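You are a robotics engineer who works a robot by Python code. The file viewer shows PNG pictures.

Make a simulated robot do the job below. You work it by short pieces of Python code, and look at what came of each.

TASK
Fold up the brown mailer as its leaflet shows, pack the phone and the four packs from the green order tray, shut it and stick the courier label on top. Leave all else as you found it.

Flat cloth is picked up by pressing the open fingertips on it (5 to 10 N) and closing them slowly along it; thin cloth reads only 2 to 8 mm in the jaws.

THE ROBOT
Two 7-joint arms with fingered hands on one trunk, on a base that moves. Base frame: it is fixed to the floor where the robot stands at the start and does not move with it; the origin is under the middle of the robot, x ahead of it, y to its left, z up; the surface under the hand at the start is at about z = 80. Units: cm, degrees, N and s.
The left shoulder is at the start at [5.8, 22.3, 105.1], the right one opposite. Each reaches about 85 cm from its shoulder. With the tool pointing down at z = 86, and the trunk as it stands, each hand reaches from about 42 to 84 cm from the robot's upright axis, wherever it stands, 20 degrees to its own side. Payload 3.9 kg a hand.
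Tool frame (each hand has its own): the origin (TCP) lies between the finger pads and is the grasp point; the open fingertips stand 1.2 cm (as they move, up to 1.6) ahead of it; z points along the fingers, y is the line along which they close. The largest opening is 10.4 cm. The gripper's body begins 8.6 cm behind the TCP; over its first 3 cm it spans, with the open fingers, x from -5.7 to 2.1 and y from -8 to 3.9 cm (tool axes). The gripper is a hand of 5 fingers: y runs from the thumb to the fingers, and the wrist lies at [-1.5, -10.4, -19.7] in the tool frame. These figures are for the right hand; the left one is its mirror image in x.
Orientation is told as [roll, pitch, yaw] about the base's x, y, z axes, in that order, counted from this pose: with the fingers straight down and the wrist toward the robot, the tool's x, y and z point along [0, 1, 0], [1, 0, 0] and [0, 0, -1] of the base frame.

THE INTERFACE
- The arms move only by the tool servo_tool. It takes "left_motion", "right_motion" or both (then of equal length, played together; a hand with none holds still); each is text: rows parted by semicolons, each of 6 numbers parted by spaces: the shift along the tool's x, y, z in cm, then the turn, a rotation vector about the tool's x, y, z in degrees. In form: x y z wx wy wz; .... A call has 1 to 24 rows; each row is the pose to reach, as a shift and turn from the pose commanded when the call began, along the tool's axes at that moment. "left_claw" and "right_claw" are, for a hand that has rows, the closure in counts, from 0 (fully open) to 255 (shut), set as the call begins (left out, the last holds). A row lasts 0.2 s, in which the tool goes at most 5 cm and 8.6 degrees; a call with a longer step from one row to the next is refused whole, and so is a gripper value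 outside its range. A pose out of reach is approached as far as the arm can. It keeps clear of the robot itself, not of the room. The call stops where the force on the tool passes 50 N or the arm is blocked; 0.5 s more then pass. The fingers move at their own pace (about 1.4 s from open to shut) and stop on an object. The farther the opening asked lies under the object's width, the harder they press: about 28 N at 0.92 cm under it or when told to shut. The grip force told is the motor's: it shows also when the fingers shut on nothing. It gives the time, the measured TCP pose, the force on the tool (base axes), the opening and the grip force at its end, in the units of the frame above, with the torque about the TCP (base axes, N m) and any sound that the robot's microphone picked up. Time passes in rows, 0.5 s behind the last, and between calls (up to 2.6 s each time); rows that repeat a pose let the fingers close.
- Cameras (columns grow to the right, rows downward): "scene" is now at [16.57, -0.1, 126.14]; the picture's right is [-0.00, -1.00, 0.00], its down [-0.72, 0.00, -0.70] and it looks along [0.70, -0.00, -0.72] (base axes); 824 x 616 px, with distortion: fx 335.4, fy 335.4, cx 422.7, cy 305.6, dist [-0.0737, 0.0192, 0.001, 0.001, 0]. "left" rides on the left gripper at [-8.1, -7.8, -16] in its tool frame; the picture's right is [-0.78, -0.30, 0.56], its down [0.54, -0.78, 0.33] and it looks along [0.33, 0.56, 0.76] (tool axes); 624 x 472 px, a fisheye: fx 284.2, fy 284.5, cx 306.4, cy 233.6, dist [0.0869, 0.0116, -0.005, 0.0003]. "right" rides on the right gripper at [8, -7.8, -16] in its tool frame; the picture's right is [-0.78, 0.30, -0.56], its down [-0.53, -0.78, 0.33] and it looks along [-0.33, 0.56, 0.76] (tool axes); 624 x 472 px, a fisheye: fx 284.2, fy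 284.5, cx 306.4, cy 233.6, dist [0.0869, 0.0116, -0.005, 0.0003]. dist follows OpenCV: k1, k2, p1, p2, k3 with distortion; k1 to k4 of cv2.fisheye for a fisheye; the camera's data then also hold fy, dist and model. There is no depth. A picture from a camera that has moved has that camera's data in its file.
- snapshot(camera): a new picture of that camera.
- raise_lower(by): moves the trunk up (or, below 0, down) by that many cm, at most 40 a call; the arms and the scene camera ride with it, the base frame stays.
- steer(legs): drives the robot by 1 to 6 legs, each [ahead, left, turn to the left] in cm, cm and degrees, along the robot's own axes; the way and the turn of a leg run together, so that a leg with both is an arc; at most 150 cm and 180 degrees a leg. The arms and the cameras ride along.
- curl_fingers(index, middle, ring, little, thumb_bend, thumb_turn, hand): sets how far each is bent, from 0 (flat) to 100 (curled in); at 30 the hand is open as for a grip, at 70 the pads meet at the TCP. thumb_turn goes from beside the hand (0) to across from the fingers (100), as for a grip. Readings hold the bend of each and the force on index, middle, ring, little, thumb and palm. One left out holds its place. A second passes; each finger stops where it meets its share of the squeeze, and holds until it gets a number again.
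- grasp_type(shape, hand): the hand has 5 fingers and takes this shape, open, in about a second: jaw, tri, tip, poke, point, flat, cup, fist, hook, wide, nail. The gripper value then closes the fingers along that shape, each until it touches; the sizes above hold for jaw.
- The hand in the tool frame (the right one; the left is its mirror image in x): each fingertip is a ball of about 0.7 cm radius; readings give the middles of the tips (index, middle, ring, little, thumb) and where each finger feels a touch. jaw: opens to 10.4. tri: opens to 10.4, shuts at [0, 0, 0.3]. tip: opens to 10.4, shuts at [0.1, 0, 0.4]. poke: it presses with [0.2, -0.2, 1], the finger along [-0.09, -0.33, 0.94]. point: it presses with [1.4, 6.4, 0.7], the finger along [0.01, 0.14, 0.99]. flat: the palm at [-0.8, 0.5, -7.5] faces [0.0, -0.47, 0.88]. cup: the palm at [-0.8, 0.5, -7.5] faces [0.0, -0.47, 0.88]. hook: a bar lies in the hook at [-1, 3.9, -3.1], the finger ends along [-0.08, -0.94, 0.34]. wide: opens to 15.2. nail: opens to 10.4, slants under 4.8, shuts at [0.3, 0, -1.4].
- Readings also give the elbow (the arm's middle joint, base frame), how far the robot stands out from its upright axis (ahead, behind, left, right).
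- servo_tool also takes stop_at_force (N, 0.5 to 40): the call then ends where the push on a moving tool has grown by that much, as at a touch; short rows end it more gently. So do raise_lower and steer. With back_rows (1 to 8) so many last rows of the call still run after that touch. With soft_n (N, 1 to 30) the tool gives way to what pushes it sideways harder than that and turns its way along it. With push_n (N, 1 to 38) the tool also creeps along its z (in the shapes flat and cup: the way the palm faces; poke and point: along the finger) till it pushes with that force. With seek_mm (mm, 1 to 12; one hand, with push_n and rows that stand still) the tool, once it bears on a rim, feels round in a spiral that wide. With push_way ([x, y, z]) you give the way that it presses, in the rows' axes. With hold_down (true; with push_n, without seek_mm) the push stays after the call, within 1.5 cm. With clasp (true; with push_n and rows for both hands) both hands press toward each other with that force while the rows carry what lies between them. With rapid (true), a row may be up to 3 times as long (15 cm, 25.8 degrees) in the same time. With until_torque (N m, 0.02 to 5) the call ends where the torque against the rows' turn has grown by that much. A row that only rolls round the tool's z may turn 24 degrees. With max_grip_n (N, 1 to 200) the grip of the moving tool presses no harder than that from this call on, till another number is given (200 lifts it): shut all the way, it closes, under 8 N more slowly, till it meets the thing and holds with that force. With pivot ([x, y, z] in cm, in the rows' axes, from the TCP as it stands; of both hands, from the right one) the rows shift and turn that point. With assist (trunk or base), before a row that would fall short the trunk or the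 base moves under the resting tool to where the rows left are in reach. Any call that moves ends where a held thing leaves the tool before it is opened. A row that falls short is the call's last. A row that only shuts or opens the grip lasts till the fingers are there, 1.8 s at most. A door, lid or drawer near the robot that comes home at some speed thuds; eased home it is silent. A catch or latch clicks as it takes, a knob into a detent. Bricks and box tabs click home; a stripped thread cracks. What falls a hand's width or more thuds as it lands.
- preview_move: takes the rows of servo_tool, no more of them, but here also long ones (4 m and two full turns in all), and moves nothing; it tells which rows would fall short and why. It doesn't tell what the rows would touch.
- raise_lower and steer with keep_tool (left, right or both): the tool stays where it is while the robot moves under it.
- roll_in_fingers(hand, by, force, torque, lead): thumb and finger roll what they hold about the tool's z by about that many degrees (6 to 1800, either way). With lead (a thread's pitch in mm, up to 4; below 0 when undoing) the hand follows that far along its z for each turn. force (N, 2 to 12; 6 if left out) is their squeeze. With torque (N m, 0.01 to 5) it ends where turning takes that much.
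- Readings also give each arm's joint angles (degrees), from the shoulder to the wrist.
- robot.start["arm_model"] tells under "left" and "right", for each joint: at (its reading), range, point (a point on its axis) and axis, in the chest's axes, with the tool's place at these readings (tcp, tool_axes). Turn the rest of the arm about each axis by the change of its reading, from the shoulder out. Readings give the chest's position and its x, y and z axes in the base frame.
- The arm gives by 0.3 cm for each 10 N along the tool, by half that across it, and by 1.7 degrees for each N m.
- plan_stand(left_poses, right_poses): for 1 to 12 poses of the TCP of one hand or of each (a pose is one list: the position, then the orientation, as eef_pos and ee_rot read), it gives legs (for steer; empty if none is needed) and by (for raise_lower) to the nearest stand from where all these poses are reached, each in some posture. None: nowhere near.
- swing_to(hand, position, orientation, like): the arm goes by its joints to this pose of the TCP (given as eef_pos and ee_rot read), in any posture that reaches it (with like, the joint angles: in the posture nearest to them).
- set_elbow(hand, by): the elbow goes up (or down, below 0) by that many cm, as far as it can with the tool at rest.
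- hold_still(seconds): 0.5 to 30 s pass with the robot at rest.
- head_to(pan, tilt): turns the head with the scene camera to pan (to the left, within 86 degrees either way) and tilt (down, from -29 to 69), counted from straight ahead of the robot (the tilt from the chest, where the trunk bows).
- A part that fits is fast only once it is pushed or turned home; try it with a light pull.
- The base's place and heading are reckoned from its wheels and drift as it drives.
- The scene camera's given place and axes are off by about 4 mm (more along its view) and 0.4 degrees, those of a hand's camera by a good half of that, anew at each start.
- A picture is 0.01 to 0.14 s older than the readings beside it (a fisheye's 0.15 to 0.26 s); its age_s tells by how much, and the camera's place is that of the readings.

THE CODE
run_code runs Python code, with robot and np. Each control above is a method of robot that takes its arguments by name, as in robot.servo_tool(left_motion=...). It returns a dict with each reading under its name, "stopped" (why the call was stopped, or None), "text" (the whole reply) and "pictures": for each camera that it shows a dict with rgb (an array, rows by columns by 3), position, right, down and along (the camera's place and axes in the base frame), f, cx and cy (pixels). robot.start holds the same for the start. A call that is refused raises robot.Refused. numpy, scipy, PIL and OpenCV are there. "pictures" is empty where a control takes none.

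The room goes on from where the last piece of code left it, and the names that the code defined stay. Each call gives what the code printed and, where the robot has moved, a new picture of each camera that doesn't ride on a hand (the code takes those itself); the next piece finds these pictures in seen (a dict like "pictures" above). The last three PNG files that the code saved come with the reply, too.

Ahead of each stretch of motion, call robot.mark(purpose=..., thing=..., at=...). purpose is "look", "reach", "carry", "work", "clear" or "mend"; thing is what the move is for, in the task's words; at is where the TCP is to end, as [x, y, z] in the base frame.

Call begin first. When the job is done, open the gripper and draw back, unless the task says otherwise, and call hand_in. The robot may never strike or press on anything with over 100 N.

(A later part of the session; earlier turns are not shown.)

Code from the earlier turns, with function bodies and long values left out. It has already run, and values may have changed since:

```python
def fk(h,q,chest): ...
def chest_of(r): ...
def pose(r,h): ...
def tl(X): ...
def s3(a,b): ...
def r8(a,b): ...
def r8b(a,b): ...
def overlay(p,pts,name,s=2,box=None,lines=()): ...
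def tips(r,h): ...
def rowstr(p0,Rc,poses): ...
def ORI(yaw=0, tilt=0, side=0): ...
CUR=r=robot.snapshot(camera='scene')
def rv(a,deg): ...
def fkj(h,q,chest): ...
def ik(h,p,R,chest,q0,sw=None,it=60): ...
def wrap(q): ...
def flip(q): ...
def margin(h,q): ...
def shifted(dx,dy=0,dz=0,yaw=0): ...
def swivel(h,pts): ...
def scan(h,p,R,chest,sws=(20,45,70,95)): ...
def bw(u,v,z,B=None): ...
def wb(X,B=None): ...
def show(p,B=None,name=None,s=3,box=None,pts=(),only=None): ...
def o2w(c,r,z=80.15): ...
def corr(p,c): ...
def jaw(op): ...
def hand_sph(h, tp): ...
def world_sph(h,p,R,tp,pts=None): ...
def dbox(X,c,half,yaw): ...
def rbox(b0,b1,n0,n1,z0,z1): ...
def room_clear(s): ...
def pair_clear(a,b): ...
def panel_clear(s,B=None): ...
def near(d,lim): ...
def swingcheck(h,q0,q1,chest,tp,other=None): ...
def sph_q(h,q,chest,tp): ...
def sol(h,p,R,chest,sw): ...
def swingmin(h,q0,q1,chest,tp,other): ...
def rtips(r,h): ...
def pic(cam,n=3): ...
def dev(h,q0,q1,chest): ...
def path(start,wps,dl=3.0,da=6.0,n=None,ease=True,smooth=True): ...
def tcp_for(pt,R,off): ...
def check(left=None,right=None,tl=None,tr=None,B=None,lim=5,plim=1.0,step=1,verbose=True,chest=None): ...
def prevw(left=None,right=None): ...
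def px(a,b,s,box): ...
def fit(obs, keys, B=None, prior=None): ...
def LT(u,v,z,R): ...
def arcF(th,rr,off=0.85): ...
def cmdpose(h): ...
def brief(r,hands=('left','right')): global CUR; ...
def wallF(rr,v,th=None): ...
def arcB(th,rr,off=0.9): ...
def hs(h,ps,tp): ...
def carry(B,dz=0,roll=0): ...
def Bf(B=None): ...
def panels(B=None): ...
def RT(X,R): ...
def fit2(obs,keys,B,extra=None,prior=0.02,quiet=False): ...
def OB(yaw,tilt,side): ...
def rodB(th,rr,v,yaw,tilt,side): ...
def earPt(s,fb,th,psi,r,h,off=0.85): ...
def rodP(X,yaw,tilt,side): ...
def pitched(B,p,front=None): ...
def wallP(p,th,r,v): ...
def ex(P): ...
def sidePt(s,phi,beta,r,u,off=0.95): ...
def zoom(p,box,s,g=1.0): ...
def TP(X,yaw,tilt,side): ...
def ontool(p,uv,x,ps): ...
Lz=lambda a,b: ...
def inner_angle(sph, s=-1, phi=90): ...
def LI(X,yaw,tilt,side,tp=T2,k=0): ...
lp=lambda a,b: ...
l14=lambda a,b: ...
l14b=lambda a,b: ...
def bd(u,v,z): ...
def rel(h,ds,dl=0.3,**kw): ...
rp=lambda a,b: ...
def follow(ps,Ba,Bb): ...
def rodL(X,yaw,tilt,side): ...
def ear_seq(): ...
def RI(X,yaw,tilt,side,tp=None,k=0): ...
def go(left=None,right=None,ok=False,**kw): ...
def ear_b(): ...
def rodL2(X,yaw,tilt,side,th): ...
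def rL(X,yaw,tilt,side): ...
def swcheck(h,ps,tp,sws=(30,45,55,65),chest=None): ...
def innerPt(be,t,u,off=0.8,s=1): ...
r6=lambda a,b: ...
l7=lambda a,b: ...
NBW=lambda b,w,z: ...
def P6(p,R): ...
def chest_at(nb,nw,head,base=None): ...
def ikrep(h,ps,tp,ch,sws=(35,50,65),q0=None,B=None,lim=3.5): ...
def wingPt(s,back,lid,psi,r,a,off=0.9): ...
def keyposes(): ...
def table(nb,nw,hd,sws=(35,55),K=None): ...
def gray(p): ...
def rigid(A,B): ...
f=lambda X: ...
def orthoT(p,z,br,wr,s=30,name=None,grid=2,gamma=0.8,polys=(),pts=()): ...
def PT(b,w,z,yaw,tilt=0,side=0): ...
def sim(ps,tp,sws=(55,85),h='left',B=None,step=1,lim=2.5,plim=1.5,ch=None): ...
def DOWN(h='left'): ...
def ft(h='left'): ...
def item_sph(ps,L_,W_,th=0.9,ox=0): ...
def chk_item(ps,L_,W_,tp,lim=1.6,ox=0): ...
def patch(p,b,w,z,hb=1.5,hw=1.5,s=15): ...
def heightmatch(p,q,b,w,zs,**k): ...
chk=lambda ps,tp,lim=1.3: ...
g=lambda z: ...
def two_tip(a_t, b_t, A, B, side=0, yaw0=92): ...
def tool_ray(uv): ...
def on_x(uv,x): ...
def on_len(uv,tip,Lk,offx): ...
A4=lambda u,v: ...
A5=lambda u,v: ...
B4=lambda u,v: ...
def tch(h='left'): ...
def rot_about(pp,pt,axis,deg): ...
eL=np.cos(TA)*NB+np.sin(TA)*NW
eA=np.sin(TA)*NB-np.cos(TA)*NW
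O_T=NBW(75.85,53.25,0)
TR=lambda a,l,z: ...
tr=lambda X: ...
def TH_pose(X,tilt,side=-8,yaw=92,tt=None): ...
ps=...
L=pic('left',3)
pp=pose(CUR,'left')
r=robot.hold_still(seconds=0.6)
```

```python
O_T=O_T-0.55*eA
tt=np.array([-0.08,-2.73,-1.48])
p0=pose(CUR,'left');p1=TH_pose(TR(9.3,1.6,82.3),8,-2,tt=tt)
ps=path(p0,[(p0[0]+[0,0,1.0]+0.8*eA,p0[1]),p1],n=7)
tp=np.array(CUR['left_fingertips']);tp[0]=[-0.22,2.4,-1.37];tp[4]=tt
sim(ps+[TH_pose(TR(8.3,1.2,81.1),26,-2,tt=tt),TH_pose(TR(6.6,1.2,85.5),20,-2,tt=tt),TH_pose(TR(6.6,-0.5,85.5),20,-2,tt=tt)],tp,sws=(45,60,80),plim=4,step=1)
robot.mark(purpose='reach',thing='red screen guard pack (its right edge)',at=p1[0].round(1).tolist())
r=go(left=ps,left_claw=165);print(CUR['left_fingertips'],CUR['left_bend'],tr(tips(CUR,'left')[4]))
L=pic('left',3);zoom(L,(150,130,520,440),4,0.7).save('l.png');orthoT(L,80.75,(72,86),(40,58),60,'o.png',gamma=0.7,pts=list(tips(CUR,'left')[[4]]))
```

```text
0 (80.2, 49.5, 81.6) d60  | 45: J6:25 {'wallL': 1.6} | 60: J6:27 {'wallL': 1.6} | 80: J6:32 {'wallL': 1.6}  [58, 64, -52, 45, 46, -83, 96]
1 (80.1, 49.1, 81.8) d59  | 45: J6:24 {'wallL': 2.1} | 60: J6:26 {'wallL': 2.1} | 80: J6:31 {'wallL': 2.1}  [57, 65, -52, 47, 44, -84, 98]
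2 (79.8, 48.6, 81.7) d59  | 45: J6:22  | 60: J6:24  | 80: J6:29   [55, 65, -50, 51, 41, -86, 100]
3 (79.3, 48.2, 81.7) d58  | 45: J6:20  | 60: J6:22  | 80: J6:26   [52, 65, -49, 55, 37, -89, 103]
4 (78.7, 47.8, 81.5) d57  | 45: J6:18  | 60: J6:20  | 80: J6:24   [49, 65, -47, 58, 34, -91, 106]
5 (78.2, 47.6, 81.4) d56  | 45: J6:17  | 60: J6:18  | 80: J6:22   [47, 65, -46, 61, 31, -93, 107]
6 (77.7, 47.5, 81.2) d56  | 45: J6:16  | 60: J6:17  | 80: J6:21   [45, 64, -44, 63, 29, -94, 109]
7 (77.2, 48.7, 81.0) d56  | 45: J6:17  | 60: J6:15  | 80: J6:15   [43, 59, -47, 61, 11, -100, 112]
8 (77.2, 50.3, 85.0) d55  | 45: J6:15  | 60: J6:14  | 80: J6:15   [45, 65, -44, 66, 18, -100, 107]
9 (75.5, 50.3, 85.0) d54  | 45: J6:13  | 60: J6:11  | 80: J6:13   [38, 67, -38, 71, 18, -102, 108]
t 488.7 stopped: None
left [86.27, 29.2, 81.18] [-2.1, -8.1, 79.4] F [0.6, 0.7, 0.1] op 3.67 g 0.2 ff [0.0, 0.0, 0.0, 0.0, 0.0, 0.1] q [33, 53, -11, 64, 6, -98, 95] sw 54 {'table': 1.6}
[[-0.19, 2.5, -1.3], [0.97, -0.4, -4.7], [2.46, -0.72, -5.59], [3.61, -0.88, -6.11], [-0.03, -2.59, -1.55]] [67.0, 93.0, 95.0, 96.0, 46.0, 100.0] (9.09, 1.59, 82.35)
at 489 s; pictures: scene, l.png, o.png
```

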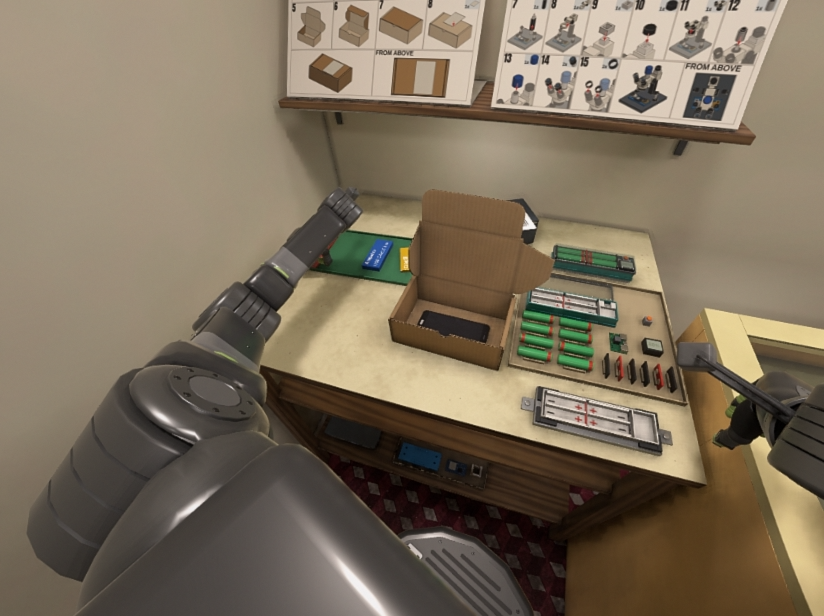

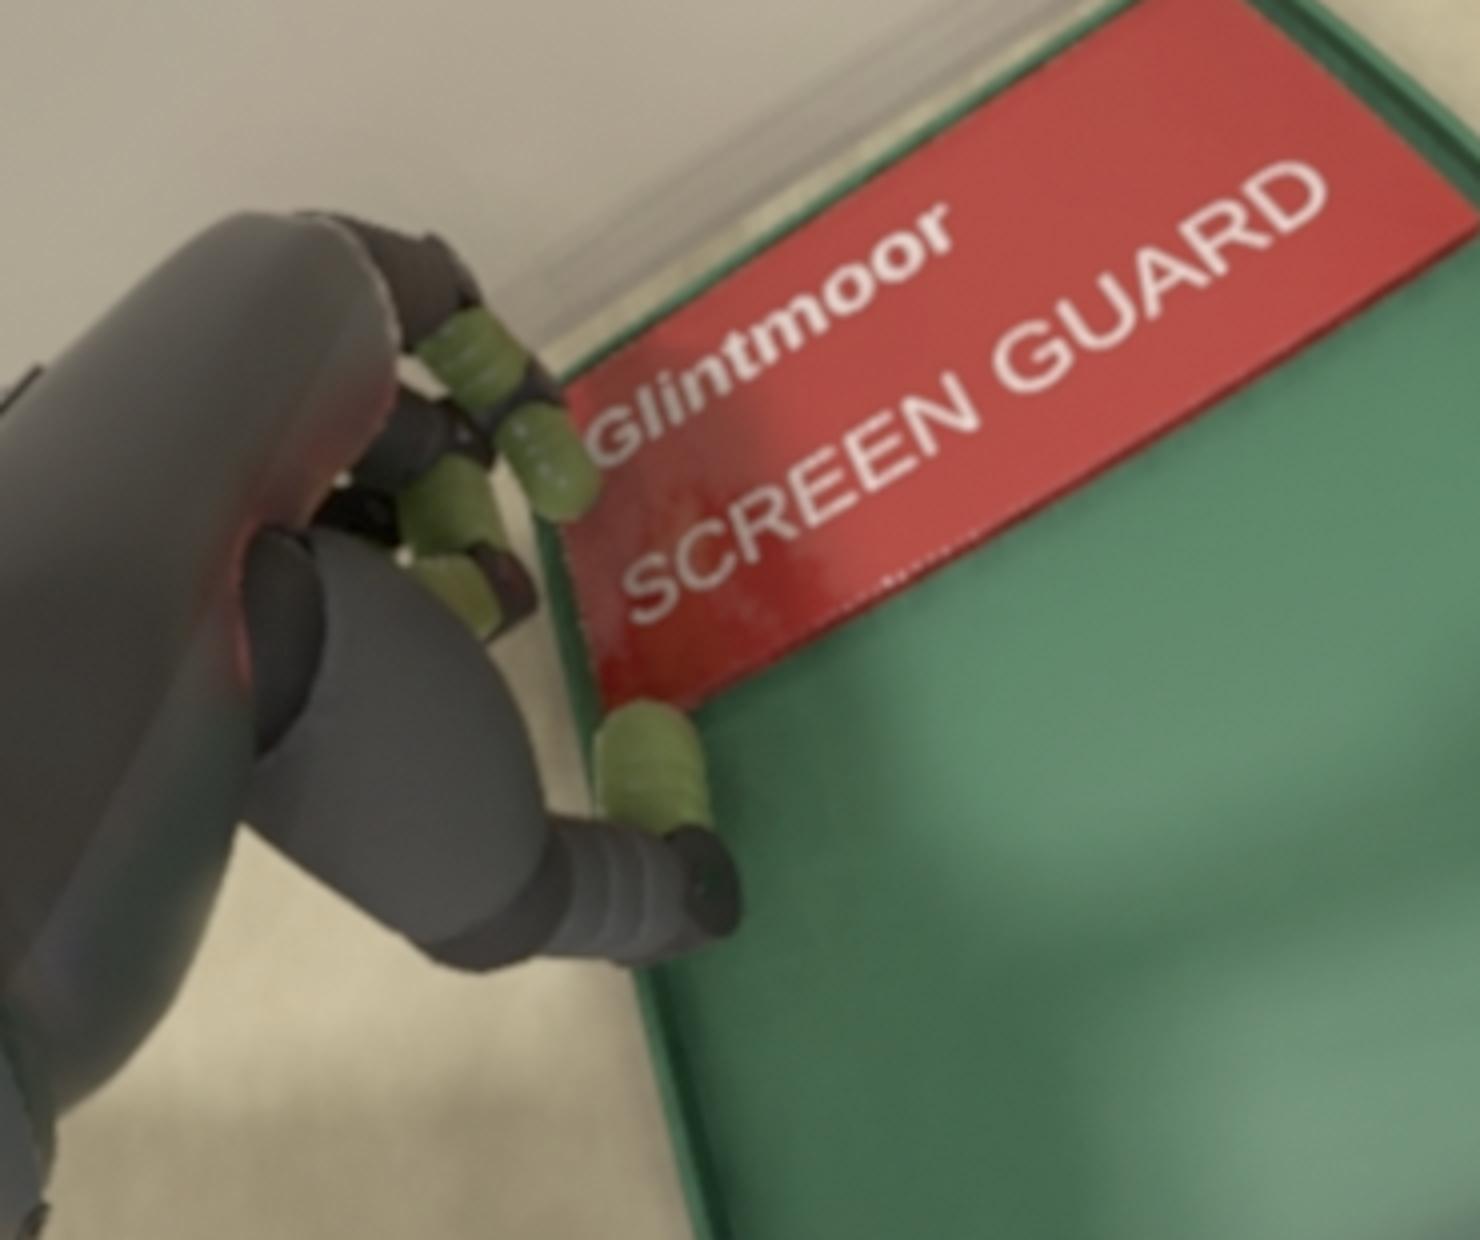

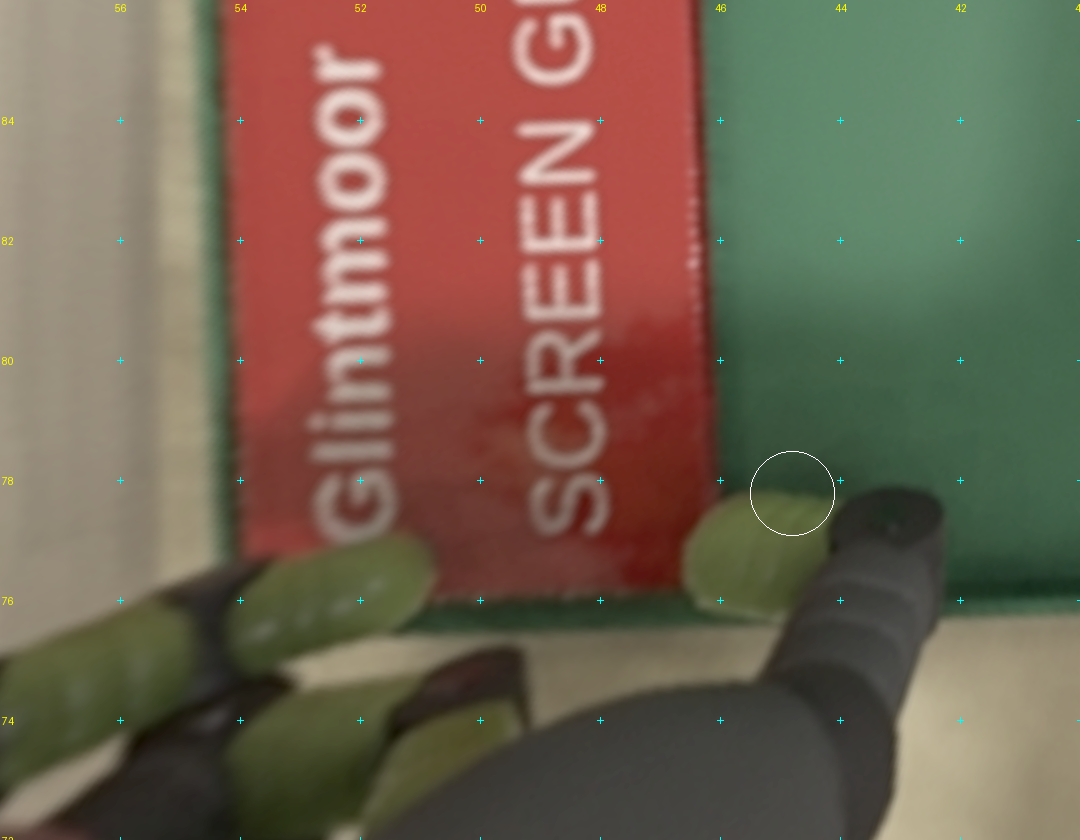

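```python
r=go(left=path(pose(CUR,'left'),[TH_pose(TR(9.1,1.45,81.5),6,-2)],n=3));print(tr(tips(CUR,'left')[4]))
r=go(left=path(pose(CUR,'left'),[TH_pose(TR(9.1,1.45,80.5),6,-2)],n=7,ease=False),stop_at_force=1.5);print(tr(tips(CUR,'left')[4]),tr(tips(CUR,'left')[0]));tch();print(CUR['left_fingertips'])
```

```text
t 489.8 stopped: None
left [86.02, 29.22, 80.38] [-1.9, -6.1, 79.1] F [-0.4, 0.6, -0.2] op 3.67 g 0.2 ff [0.0, 0.0, 0.1, 0.0, 0.1, 0.0] q [32, 52, -10, 63, 7, -98, 95] sw 53 {'table': 0.9}
(9.08, 1.33, 81.65)
t 491.2 stopped: stopped in row 5 (left hand): the force on the tool changed by as much as was asked; the commanded pose now lies on the row's line, as far along as the tool got
left [86.16, 29.0, 79.9] [-1.9, -6.3, 79.3] F [-0.1, -0.4, 0.8] op 3.67 g 0.2 ff [0.7, 0.0, 0.1, 0.0, 0.1, 0.0] q [32, 52, -10, 62, 7, -97, 95] sw 53 {'table': 0.4}
  > left_touch: [[-0.5, 2.15, -0.58], -, -, -, -]
(9.27, 1.52, 81.16) (4.09, 1.65, 81.61)
0 touch (78.03, 49.44, 80.73) rel (0.37, -0.35, -0.88) below horiz 60.0 F 0.7
[[-0.17, 2.61, -1.43], [0.97, -0.4, -4.7], [2.46, -0.72, -5.59], [3.61, -0.88, -6.11], [-0.03, -2.59, -1.55]]
at 491 s; pictures: scene
```

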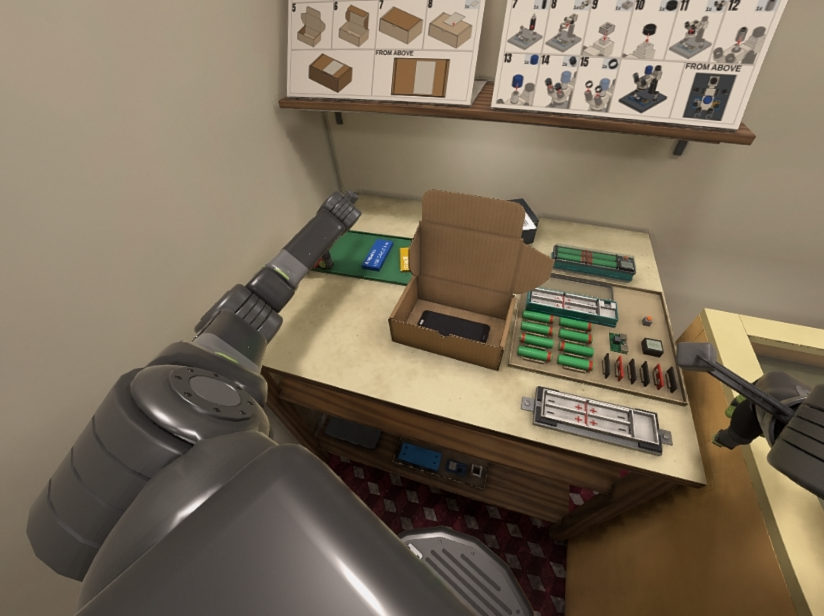

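```python
tt=np.array([-0.03,-2.59,-1.55])
r=go(left=path(pose(CUR,'left'),[TH_pose(TR(9.2,1.45,81.35),11,-2,tt=tt)],n=3));print(tr(tips(CUR,'left')[4]))
r=go(left=path(pose(CUR,'left'),[TH_pose(TR(9.2,1.45,80.5),11,-2,tt=tt)],n=7,ease=False),stop_at_force=1.5);print(tr(tips(CUR,'left')[4]),tr(tips(CUR,'left')[0]));tch();print(CUR['left_fingertips'])
```

```text
t 492.3 stopped: None
left [86.17, 29.22, 80.26] [-2.0, -10.6, 78.9] F [-0.2, -0.3, 0.1] op 3.66 g 0.1 ff [0.1, 0.1, 0.0, 0.1, 0.0, 0.0] q [32, 52, -12, 63, 3, -98, 96] sw 54 {'table': 0.6}
(9.14, 1.46, 81.31)
t 493.5 stopped: stopped in row 4 (left hand): the force on the tool changed by as much as was asked; the commanded pose now lies on the row's line, as far along as the tool got
left [86.26, 29.29, 80.06] [-2.0, -10.5, 78.9] F [-0.4, -0.8, 0.3] op 3.66 g 0.0 ff [0.0, 0.0, 0.1, 0.0, 0.2, 0.0] q [32, 52, -12, 63, 3, -98, 96] sw 54 {'table': 0.4}
(9.05, 1.54, 81.11) (3.9, 1.64, 81.86)
[[-0.1, 2.61, -1.34], [0.97, -0.4, -4.7], [2.46, -0.72, -5.59], [3.61, -0.88, -6.11], [-0.03, -2.59, -1.55]]
at 494 s; pictures: scene
```

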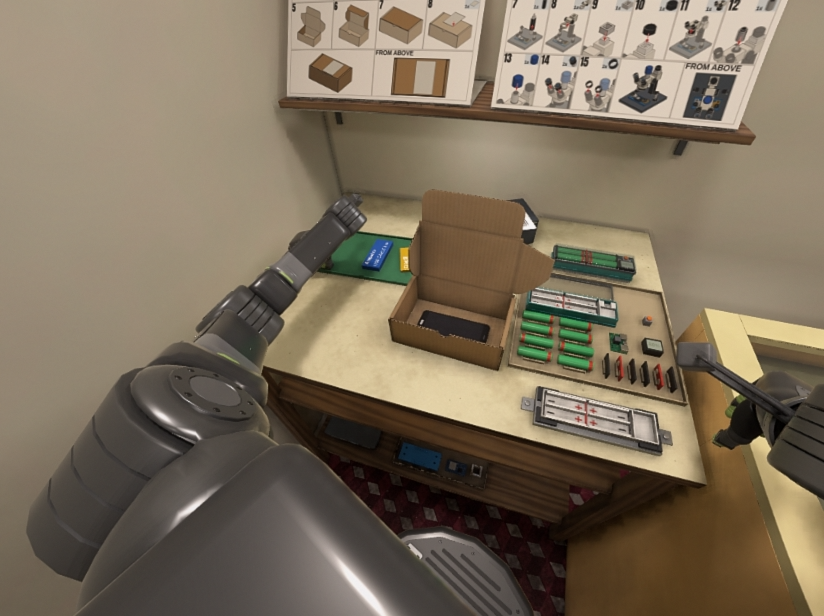

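```python
pp=pose(CUR,'left')
r=go(left=[pp]*3,keep=True,prev=False,push_n=2.5,push_way=DOWN());print(tr(tips(CUR,'left')[4]),tr(tips(CUR,'left')[0]));tch();print(CUR['left_fingertips'])
L=pic('left',3);zoom(L,(250,230,400,400),8,0.6).save('l.png')
```

```text
t 494.5 stopped: None
left [86.2, 29.19, 79.99] [-2.0, -10.4, 78.9] F [0.16, 0.33, 1.87] op 3.66 g 0.2 ff [0.0, 0.0, 0.0, 0.0, 3.3, 0.0] q [32, 52, -12, 62, 3, -97, 96] sw 54 {'table': 0.3}
  > left_touch: [-, -, -, -, [0.38, -2.77, -0.86]]
(9.16, 1.5, 81.05) (4.01, 1.6, 81.78)
4 touch (77.3, 44.66, 80.32) rel (-0.38, -0.06, -0.72) below horiz 61.8 F 3.3
[[-0.1, 2.61, -1.34], [0.97, -0.4, -4.7], [2.46, -0.72, -5.59], [3.61, -0.88, -6.11], [-0.03, -2.59, -1.55]]
at 495 s; pictures: scene, l.png
```

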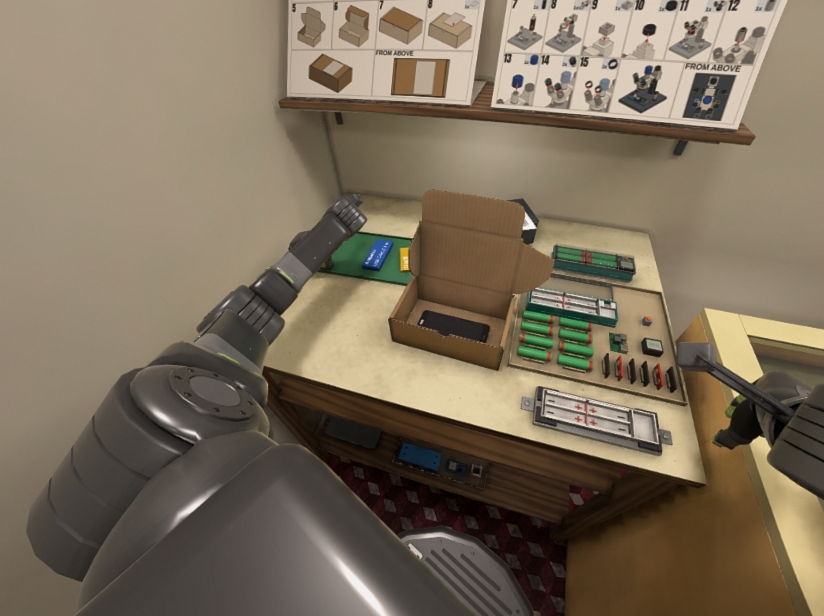

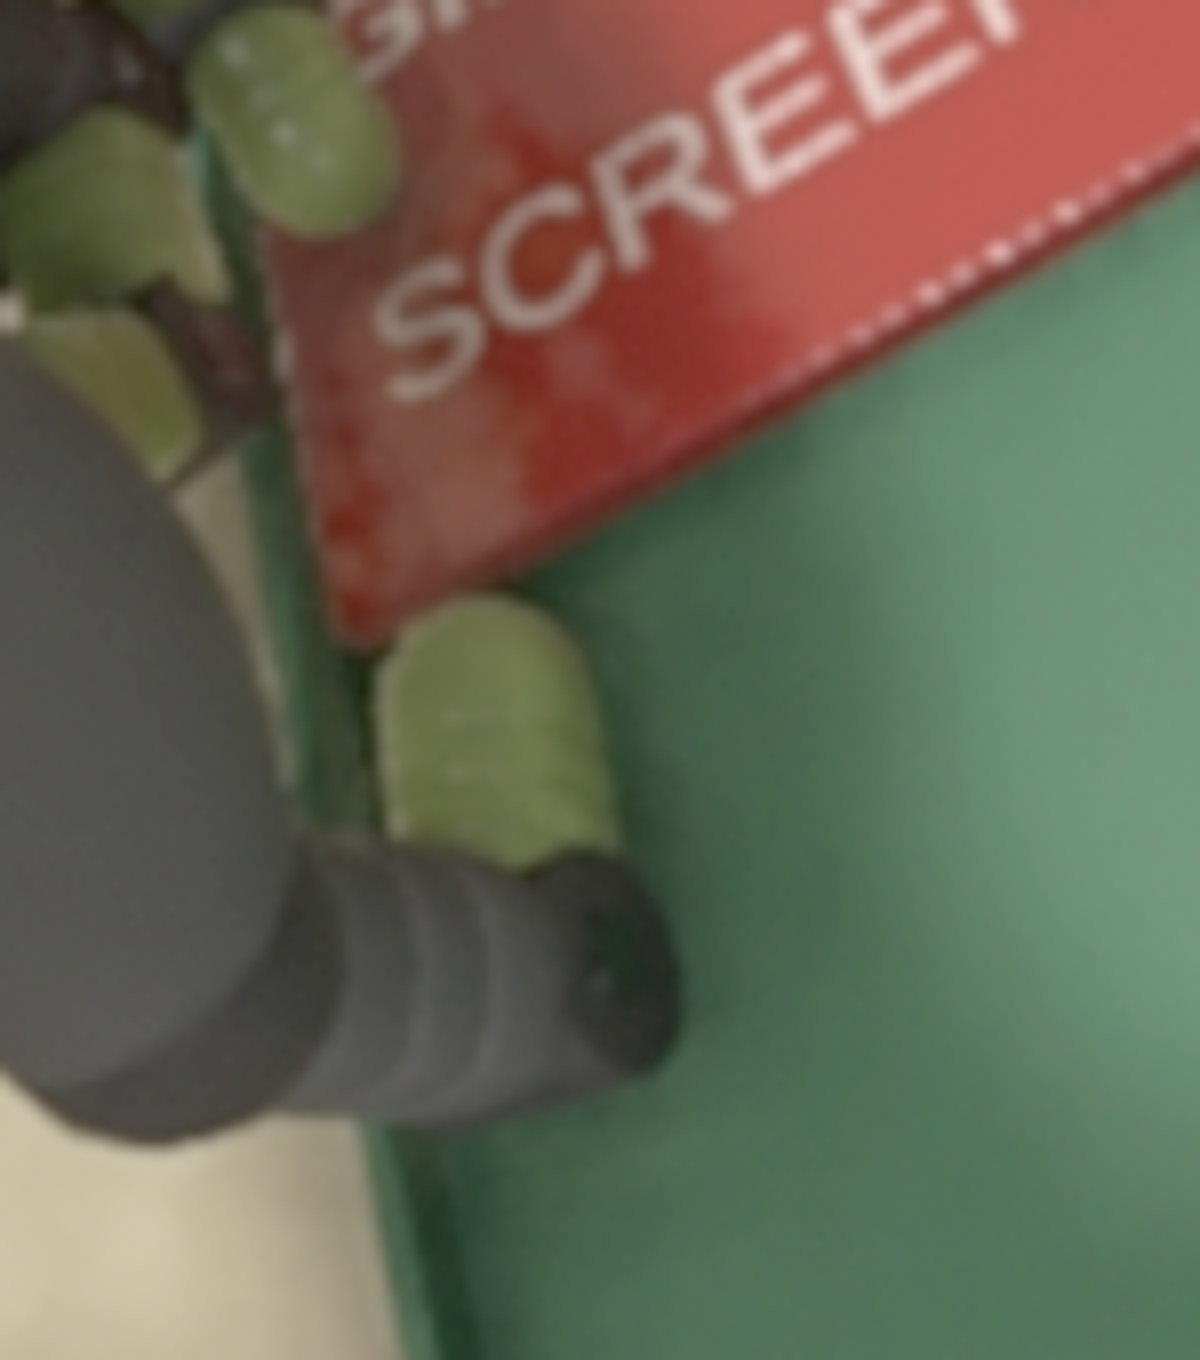

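```python
pp=pose(CUR,'left')
ps=path((pp[0]+[0,0,0.12],pp[1]),[(pp[0]+[0,0,0.12]-eA*1.3,pp[1])],n=8,ease=False)
r=go(left=ps,keep=True,stop_at_force=1.6);print(tr(tips(CUR,'left')[4]));tch();print(CUR['left_fingertips'])
L=pic('left',3);zoom(L,(250,230,400,400),8,0.6).save('l.png')
```

```text
t 495.7 stopped: stopped in row 3 (left hand): the force on the tool changed by as much as was asked; the commanded pose now lies on the row's line, as far along as the tool got
left [86.17, 29.28, 80.09] [-2.0, -10.5, 78.9] F [-0.5, 0.4, 1.9] op 3.62 g 0.0 ff [0.0, 0.1, 0.1, 0.0, 1.7, 0.1] q [32, 52, -12, 63, 3, -97, 96] sw 54 {'table': 0.4}
  > left_touch: [-, -, -, -, [0.27, -2.9, -0.67]]
(9.06, 1.61, 81.12)
4 touch (77.37, 44.65, 80.21) rel (-0.43, -0.17, -0.91) below horiz 63.3 F 1.7
[[-0.1, 2.61, -1.34], [0.97, -0.4, -4.7], [2.46, -0.72, -5.59], [3.61, -0.88, -6.11], [-0.19, -2.58, -1.52]]
at 496 s; pictures: scene, l.png
```

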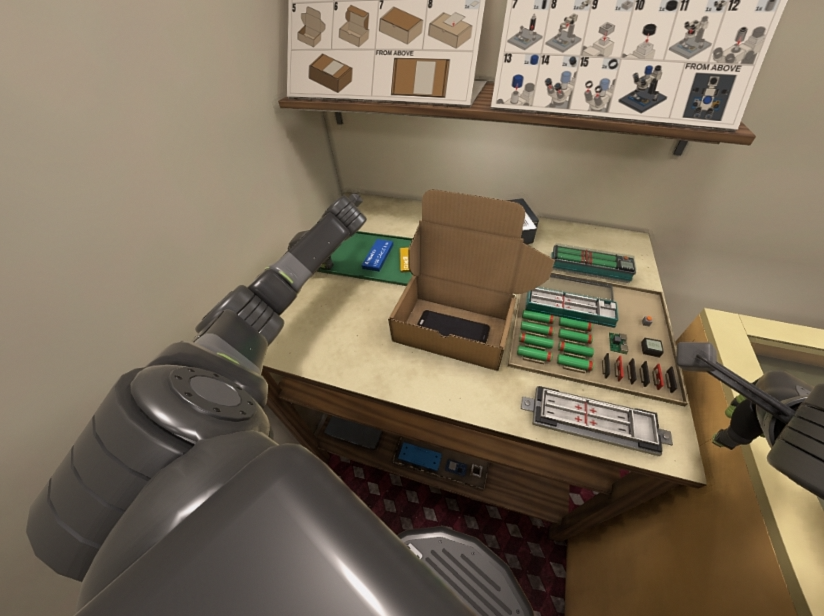

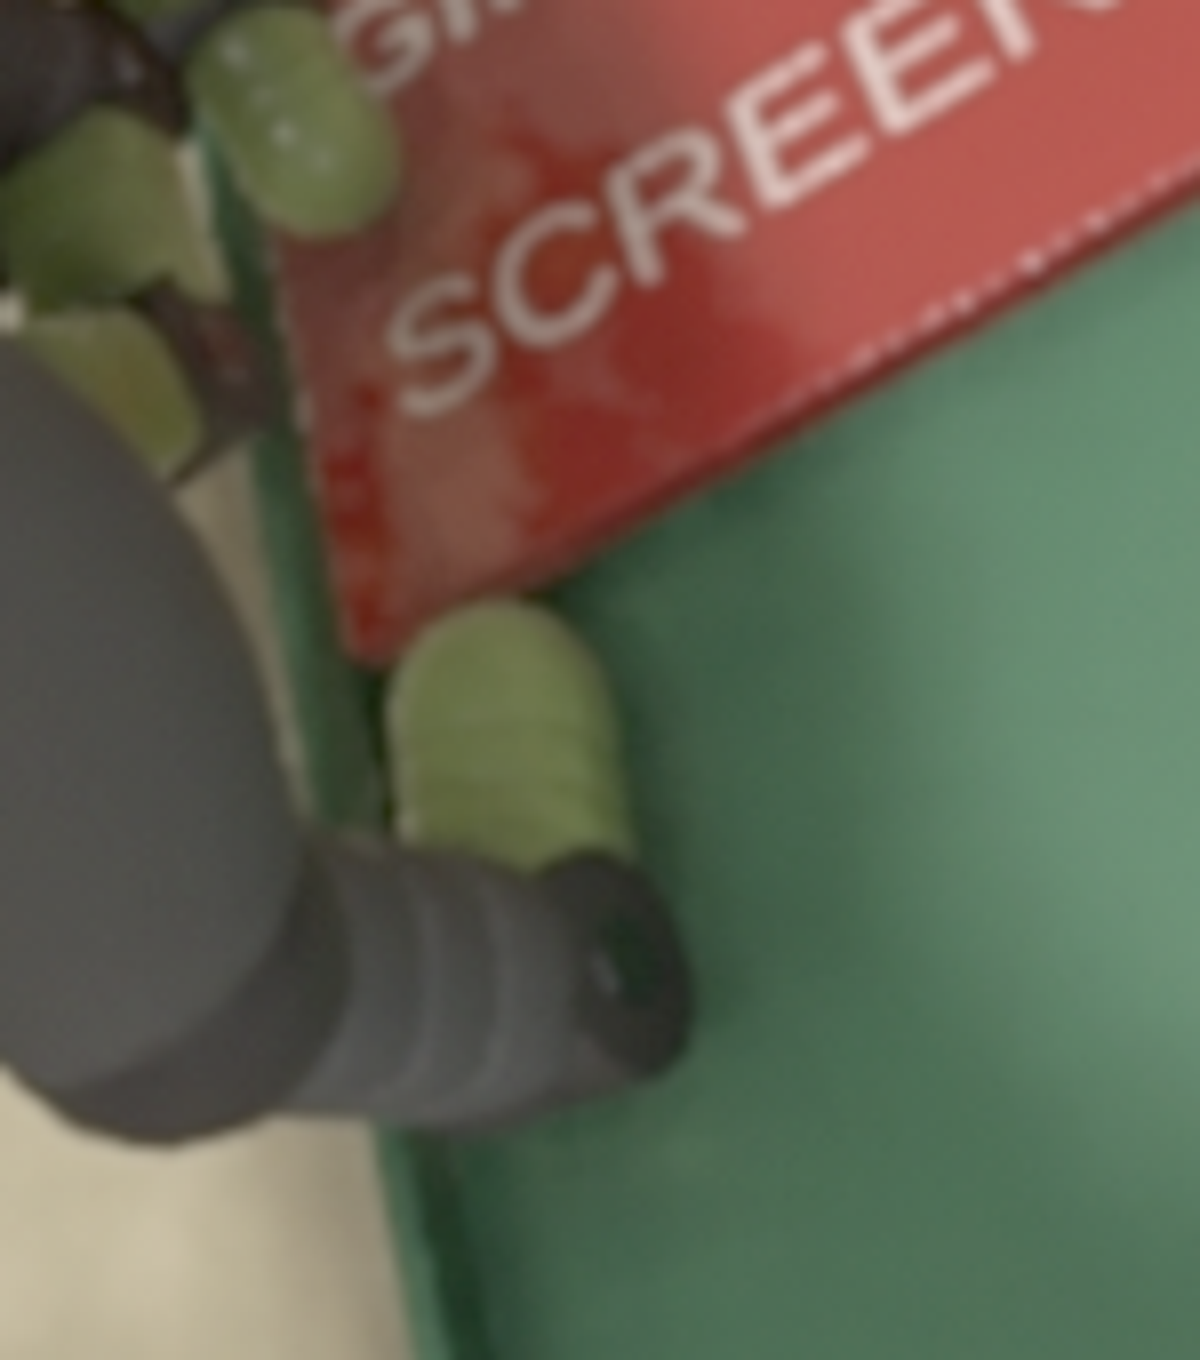

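```python
pp=pose(CUR,'left')
ps=path((pp[0]+[0,0,0.08],pp[1]),[(pp[0]+[0,0,0.08]-eA*1.05,pp[1])],n=6,ease=False)
r=go(left=ps+[ps[-1]]*2,keep=True);print(tr(tips(CUR,'left')[4]));tch();print(CUR['left_fingertips'])
L=pic('left',3);zoom(L,(250,230,400,400),8,0.6).save('l.png')
```

```text
t 497.3 stopped: None
left [86.44, 30.34, 80.17] [-2.0, -10.5, 78.9] F [0.05, -1.35, 0.41] op 3.72 g 0.1 ff [0.0, 0.1, 0.0, 0.0, 1.3, 0.0] q [32, 52, -11, 62, 4, -96, 96] sw 55 {'table': 0.4}
  > left_touch: [-, -, -, -, [0.18, -2.11, -0.84]]
(8.06, 1.57, 81.12)
4 touch (77.46, 46.49, 80.6) rel (-0.26, 0.67, -0.51) below horiz 35.7 F 1.3
[[-0.1, 2.61, -1.34], [0.97, -0.4, -4.7], [2.46, -0.72, -5.59], [3.61, -0.88, -6.11], [-0.08, -2.68, -1.46]]
at 497 s; pictures: scene, l.png
```

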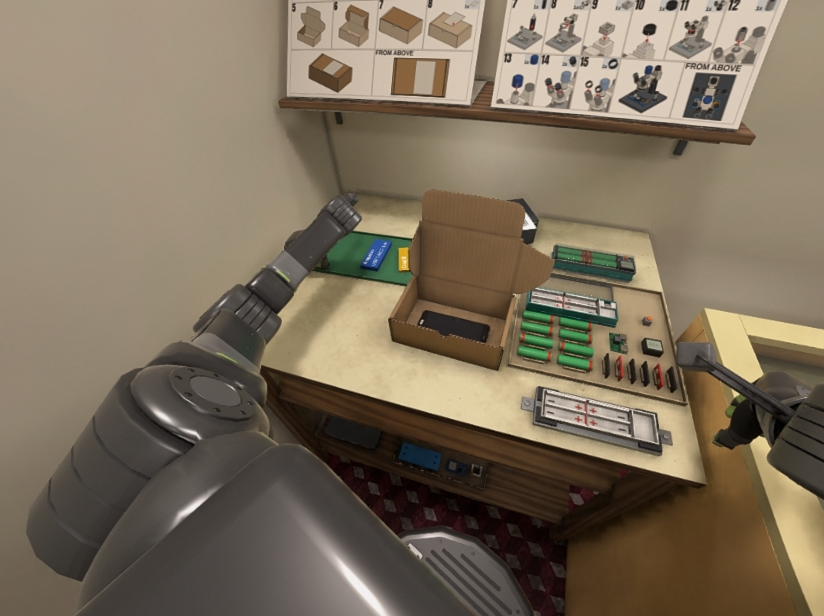

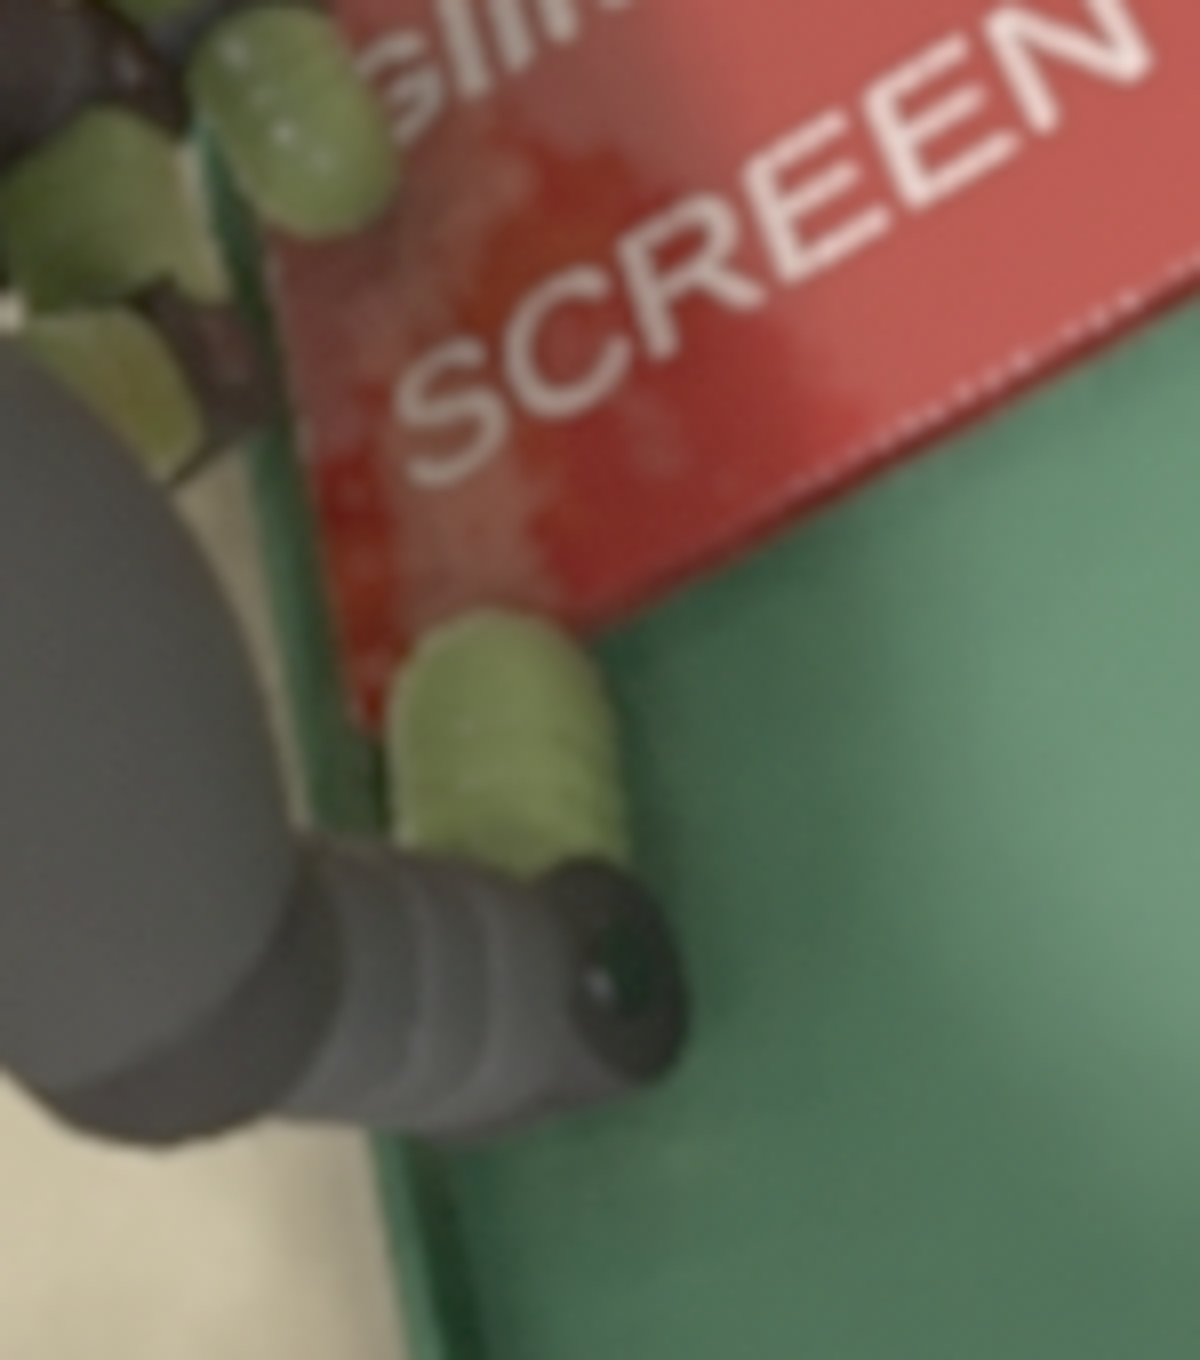

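```python
O_T=O_T-0.33*eA
r=robot.curl_fingers(hand='left',index=88);print(r['left_fingertips'],r['left_bend'])
r=robot.hold_still(seconds=0.8);brief(r,['left']);print(CUR['left_fingertips'],CUR['left_bend'])
tt=np.array([-0.08,-2.62,-1.52])
r=go(left=path(pose(CUR,'left'),[TH_pose(TR(8.75,1.4,81.25),7,-2,tt=tt),TH_pose(TR(8.7,1.3,81.15),1.5,-2,tt=tt)],n=4),keep=True);print(tr(tips(CUR,'left')[4]));tch()
pp=pose(CUR,'left')
r=go(left=[pp]*3+path(pp,[(pp[0]-eA*0.65,pp[1])],n=5,ease=False),keep=True,prev=False,push_n=1.5,push_way=DOWN());print(tr(tips(CUR,'left')[4]));tch();print(CUR['left_fingertips'])
L=pic('left',3);zoom(L,(250,230,400,400),8,0.6).save('l.png')
```

```text
[[-0.73, 0.69, -1.76], [0.97, -0.4, -4.7], [2.46, -0.72, -5.59], [3.61, -0.88, -6.11], [-0.22, -2.57, -1.52]] [77.0, 93.0, 95.0, 96.0, 47.0, 100.0]
t 499.4 stopped: None
left [86.45, 30.31, 80.19] [-2.1, -10.7, 79.0] F [0.19, -1.2, -0.02] op 0.92 g 0.7 ff [0.0, 0.1, 0.1, 0.0, 1.3, 0.1] q [32, 52, -11, 62, 4, -96, 96] sw 55 {'table': 0.5}
  > left_touch: [-, -, -, -, [0.2, -1.97, -0.7]]
[[-0.5, -0.38, -2.42], [0.97, -0.4, -4.7], [2.46, -0.72, -5.59], [3.61, -0.88, -6.11], [-0.22, -2.57, -1.52]] [82.0, 93.0, 95.0, 96.0, 47.0, 100.0]
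t 500.7 stopped: None
left [85.9, 29.95, 79.65] [-1.7, -1.7, 79.3] F [0.1, -0.5, 0.2] op 0.53 g 0.1 ff [0.0, 0.0, 0.0, 0.0, 0.0, 0.0] q [31, 53, -6, 61, 10, -96, 93] sw 52 {'table': 0.3}
(8.58, 1.14, 81.01)
t 502.8 stopped: None
left [86.13, 30.55, 79.6] [-1.7, -1.6, 79.3] F [-0.1, -1.9, 2.5] op 0.53 g 1.2 ff [0.0, 0.0, 0.0, 0.0, 3.6, 0.1] q [31, 53, -6, 60, 10, -95, 92] sw 52 {'table': 0.2}
  > left_touch: [-, -, -, -, [0.09, -2.33, -0.87]]
(7.95, 1.26, 80.97)
4 touch (77.22, 46.5, 80.4) rel (-0.16, 0.25, -0.57) below horiz 62.3 F 3.6
[[-0.3, -1.64, -3.31], [0.97, -0.4, -4.7], [2.46, -0.72, -5.59], [3.61, -0.88, -6.11], [-0.08, -2.57, -1.44]]
at 503 s; pictures: scene, l.png
```

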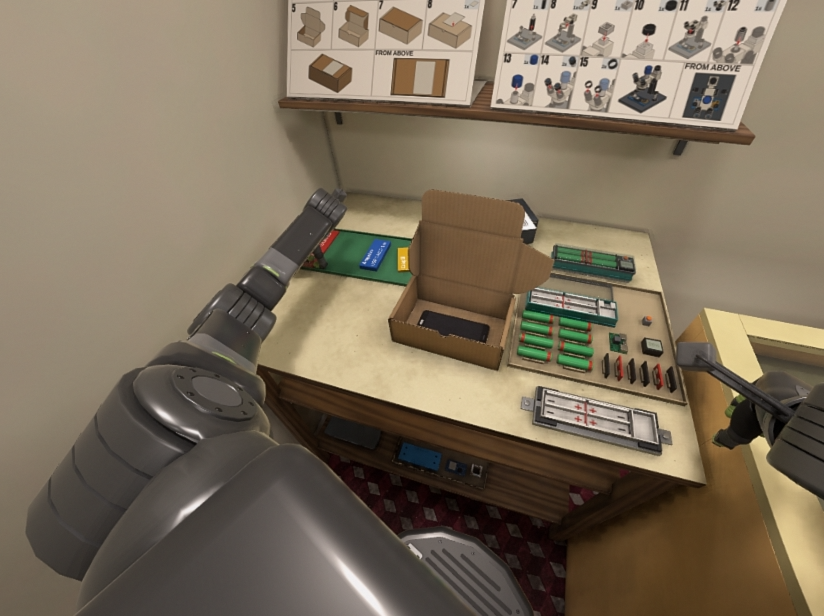

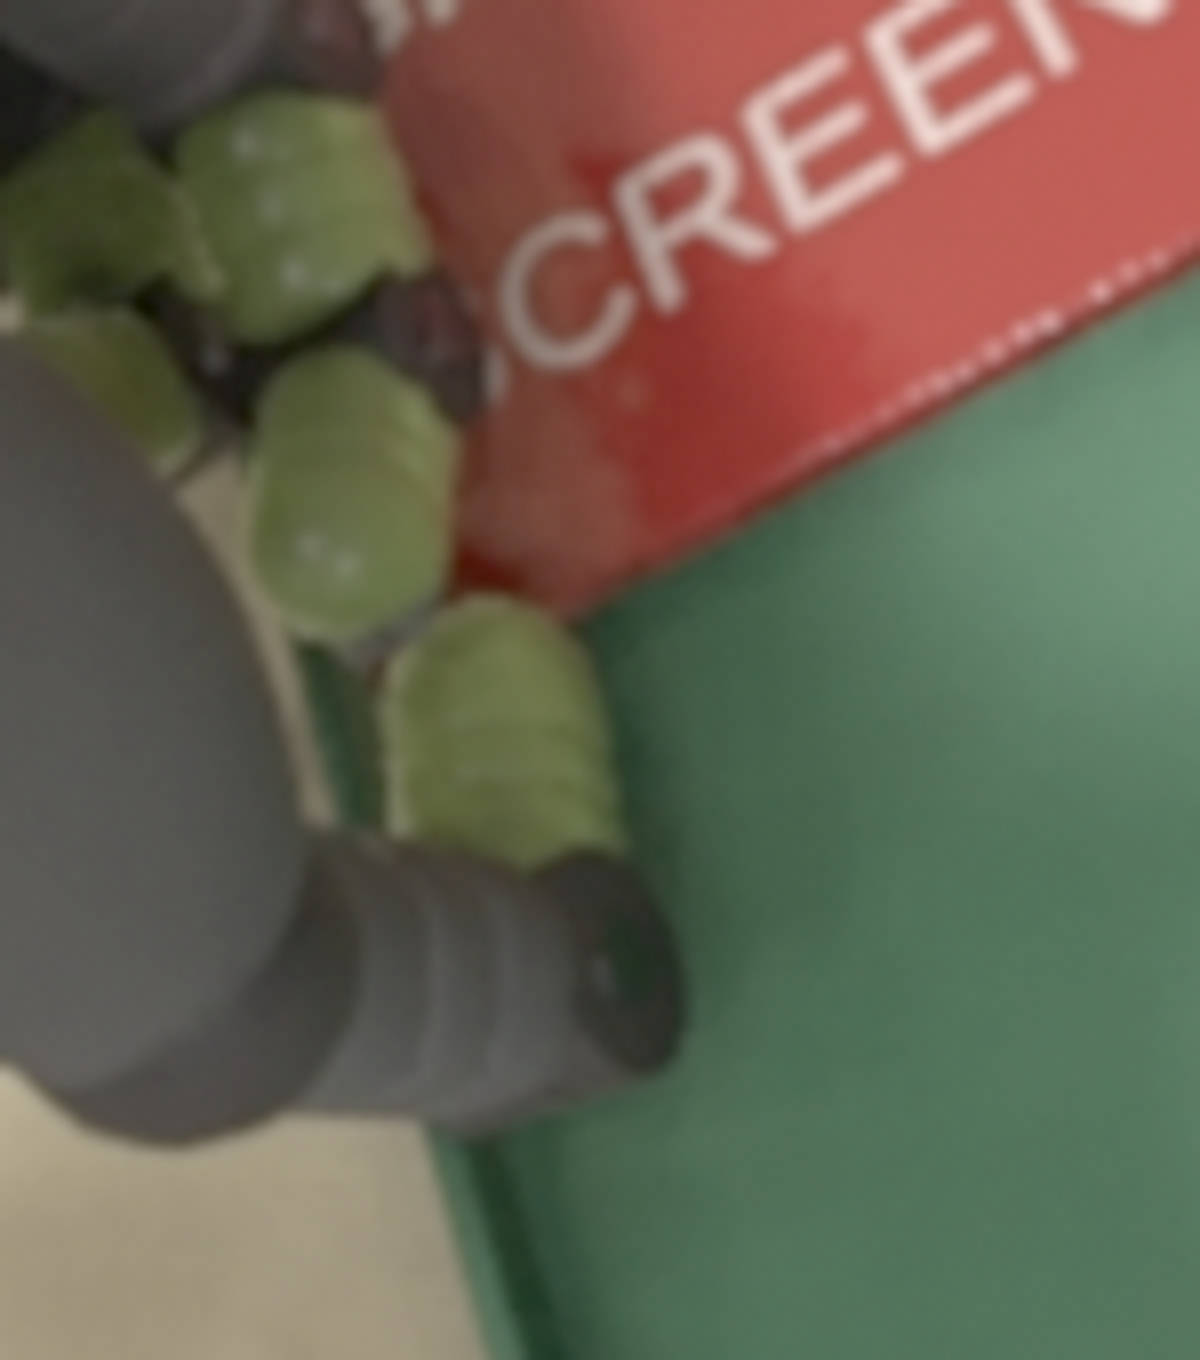

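```python
W_,t_,c_=7.72,0.41,0.12
def arcp(phi):
    ph=np.radians(phi);return t_*np.sin(ph)+W_*np.cos(ph)-c_*np.sin(ph), W_*np.sin(ph)+c_*np.cos(ph)
pp=pose(CUR,'left');H0,Z0=arcp(0);rows=[]
for i,phi in enumerate([0,1.5,4.5,9,14,20,26,32,37,40]):
    H,Z=arcp(phi);ov=0.15+0.045*i
    rows.append((pp[0]+eA*(H-H0-ov)+[0,0,Z-Z0+0.13],pp[1]))
robot.mark(purpose='work',thing='red screen guard pack (tip up its edge)',at=rows[-1][0].round(1).tolist())
r=go(left=rows,keep=True);print(tr(tips(CUR,'left')[4]));tch()
L1=robot.snapshot(camera='left')['pictures']['left'];zoom(L1,(200,80,560,400),3.5,0.7).save('l.png')
if CUR['left_finger forces'][4]>0.35:
    pp=pose(CUR,'left');H,Z=arcp(40);sh=0.86;lc=1.05
    def yawp(phi,psi):
        H,Z=arcp(phi);s=np.radians(psi);return np.array([sh+(H-sh)*np.cos(s)+lc*np.sin(s),lc*np.cos(s)-(H-sh)*np.sin(s),Z])
    q0=yawp(40,0);rows=[]
    for i,(phi,psi) in enumerate([(40,3),(40,8),(40,13),(39,18),(36,22),(31,23),(26,23),(22,23)]):
        d=yawp(phi,psi)-q0;rows.append((pp[0]+eA*(d[0]-0.04*(i+1))+eL*d[1]+[0,0,d[2]],pp[1]))
    r=go(left=rows,keep=True);print(tr(tips(CUR,'left')[4]));tch()
    L=pic('left',2);zoom(L,(200,80,560,400),3.5,0.7).save('o.png')
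```

```text
t 505.0 stopped: None
left [86.42, 32.55, 84.71] [-1.8, -1.7, 79.3] F [-0.3, -2.8, 1.6] op 0.54 g 1.1 ff [0.0, 0.1, 0.0, 0.1, 1.9, 0.0] q [33, 58, -4, 62, 12, -98, 88] sw 51 {'wallL': 2.4}
  > left_touch: [-, -, -, -, [0.15, -1.9, -0.84]]
(5.96, 1.35, 86.12)
4 touch (76.99, 48.95, 85.49) rel (-0.43, 0.7, -0.63) below horiz 37.5 F 1.9
t 507.0 stopped: None
left [83.78, 32.38, 82.67] [-1.7, -1.7, 79.3] F [-0.6, 0.2, 0.6] op 0.51 g 0.0 ff [0.1, 0.1, 0.0, 0.0, 0.0, 0.0] q [22, 58, 1, 70, 14, -100, 92] sw 54 {}
(6.59, -1.4, 84.12)
at 507 s; pictures: scene, l.png, o.png
```

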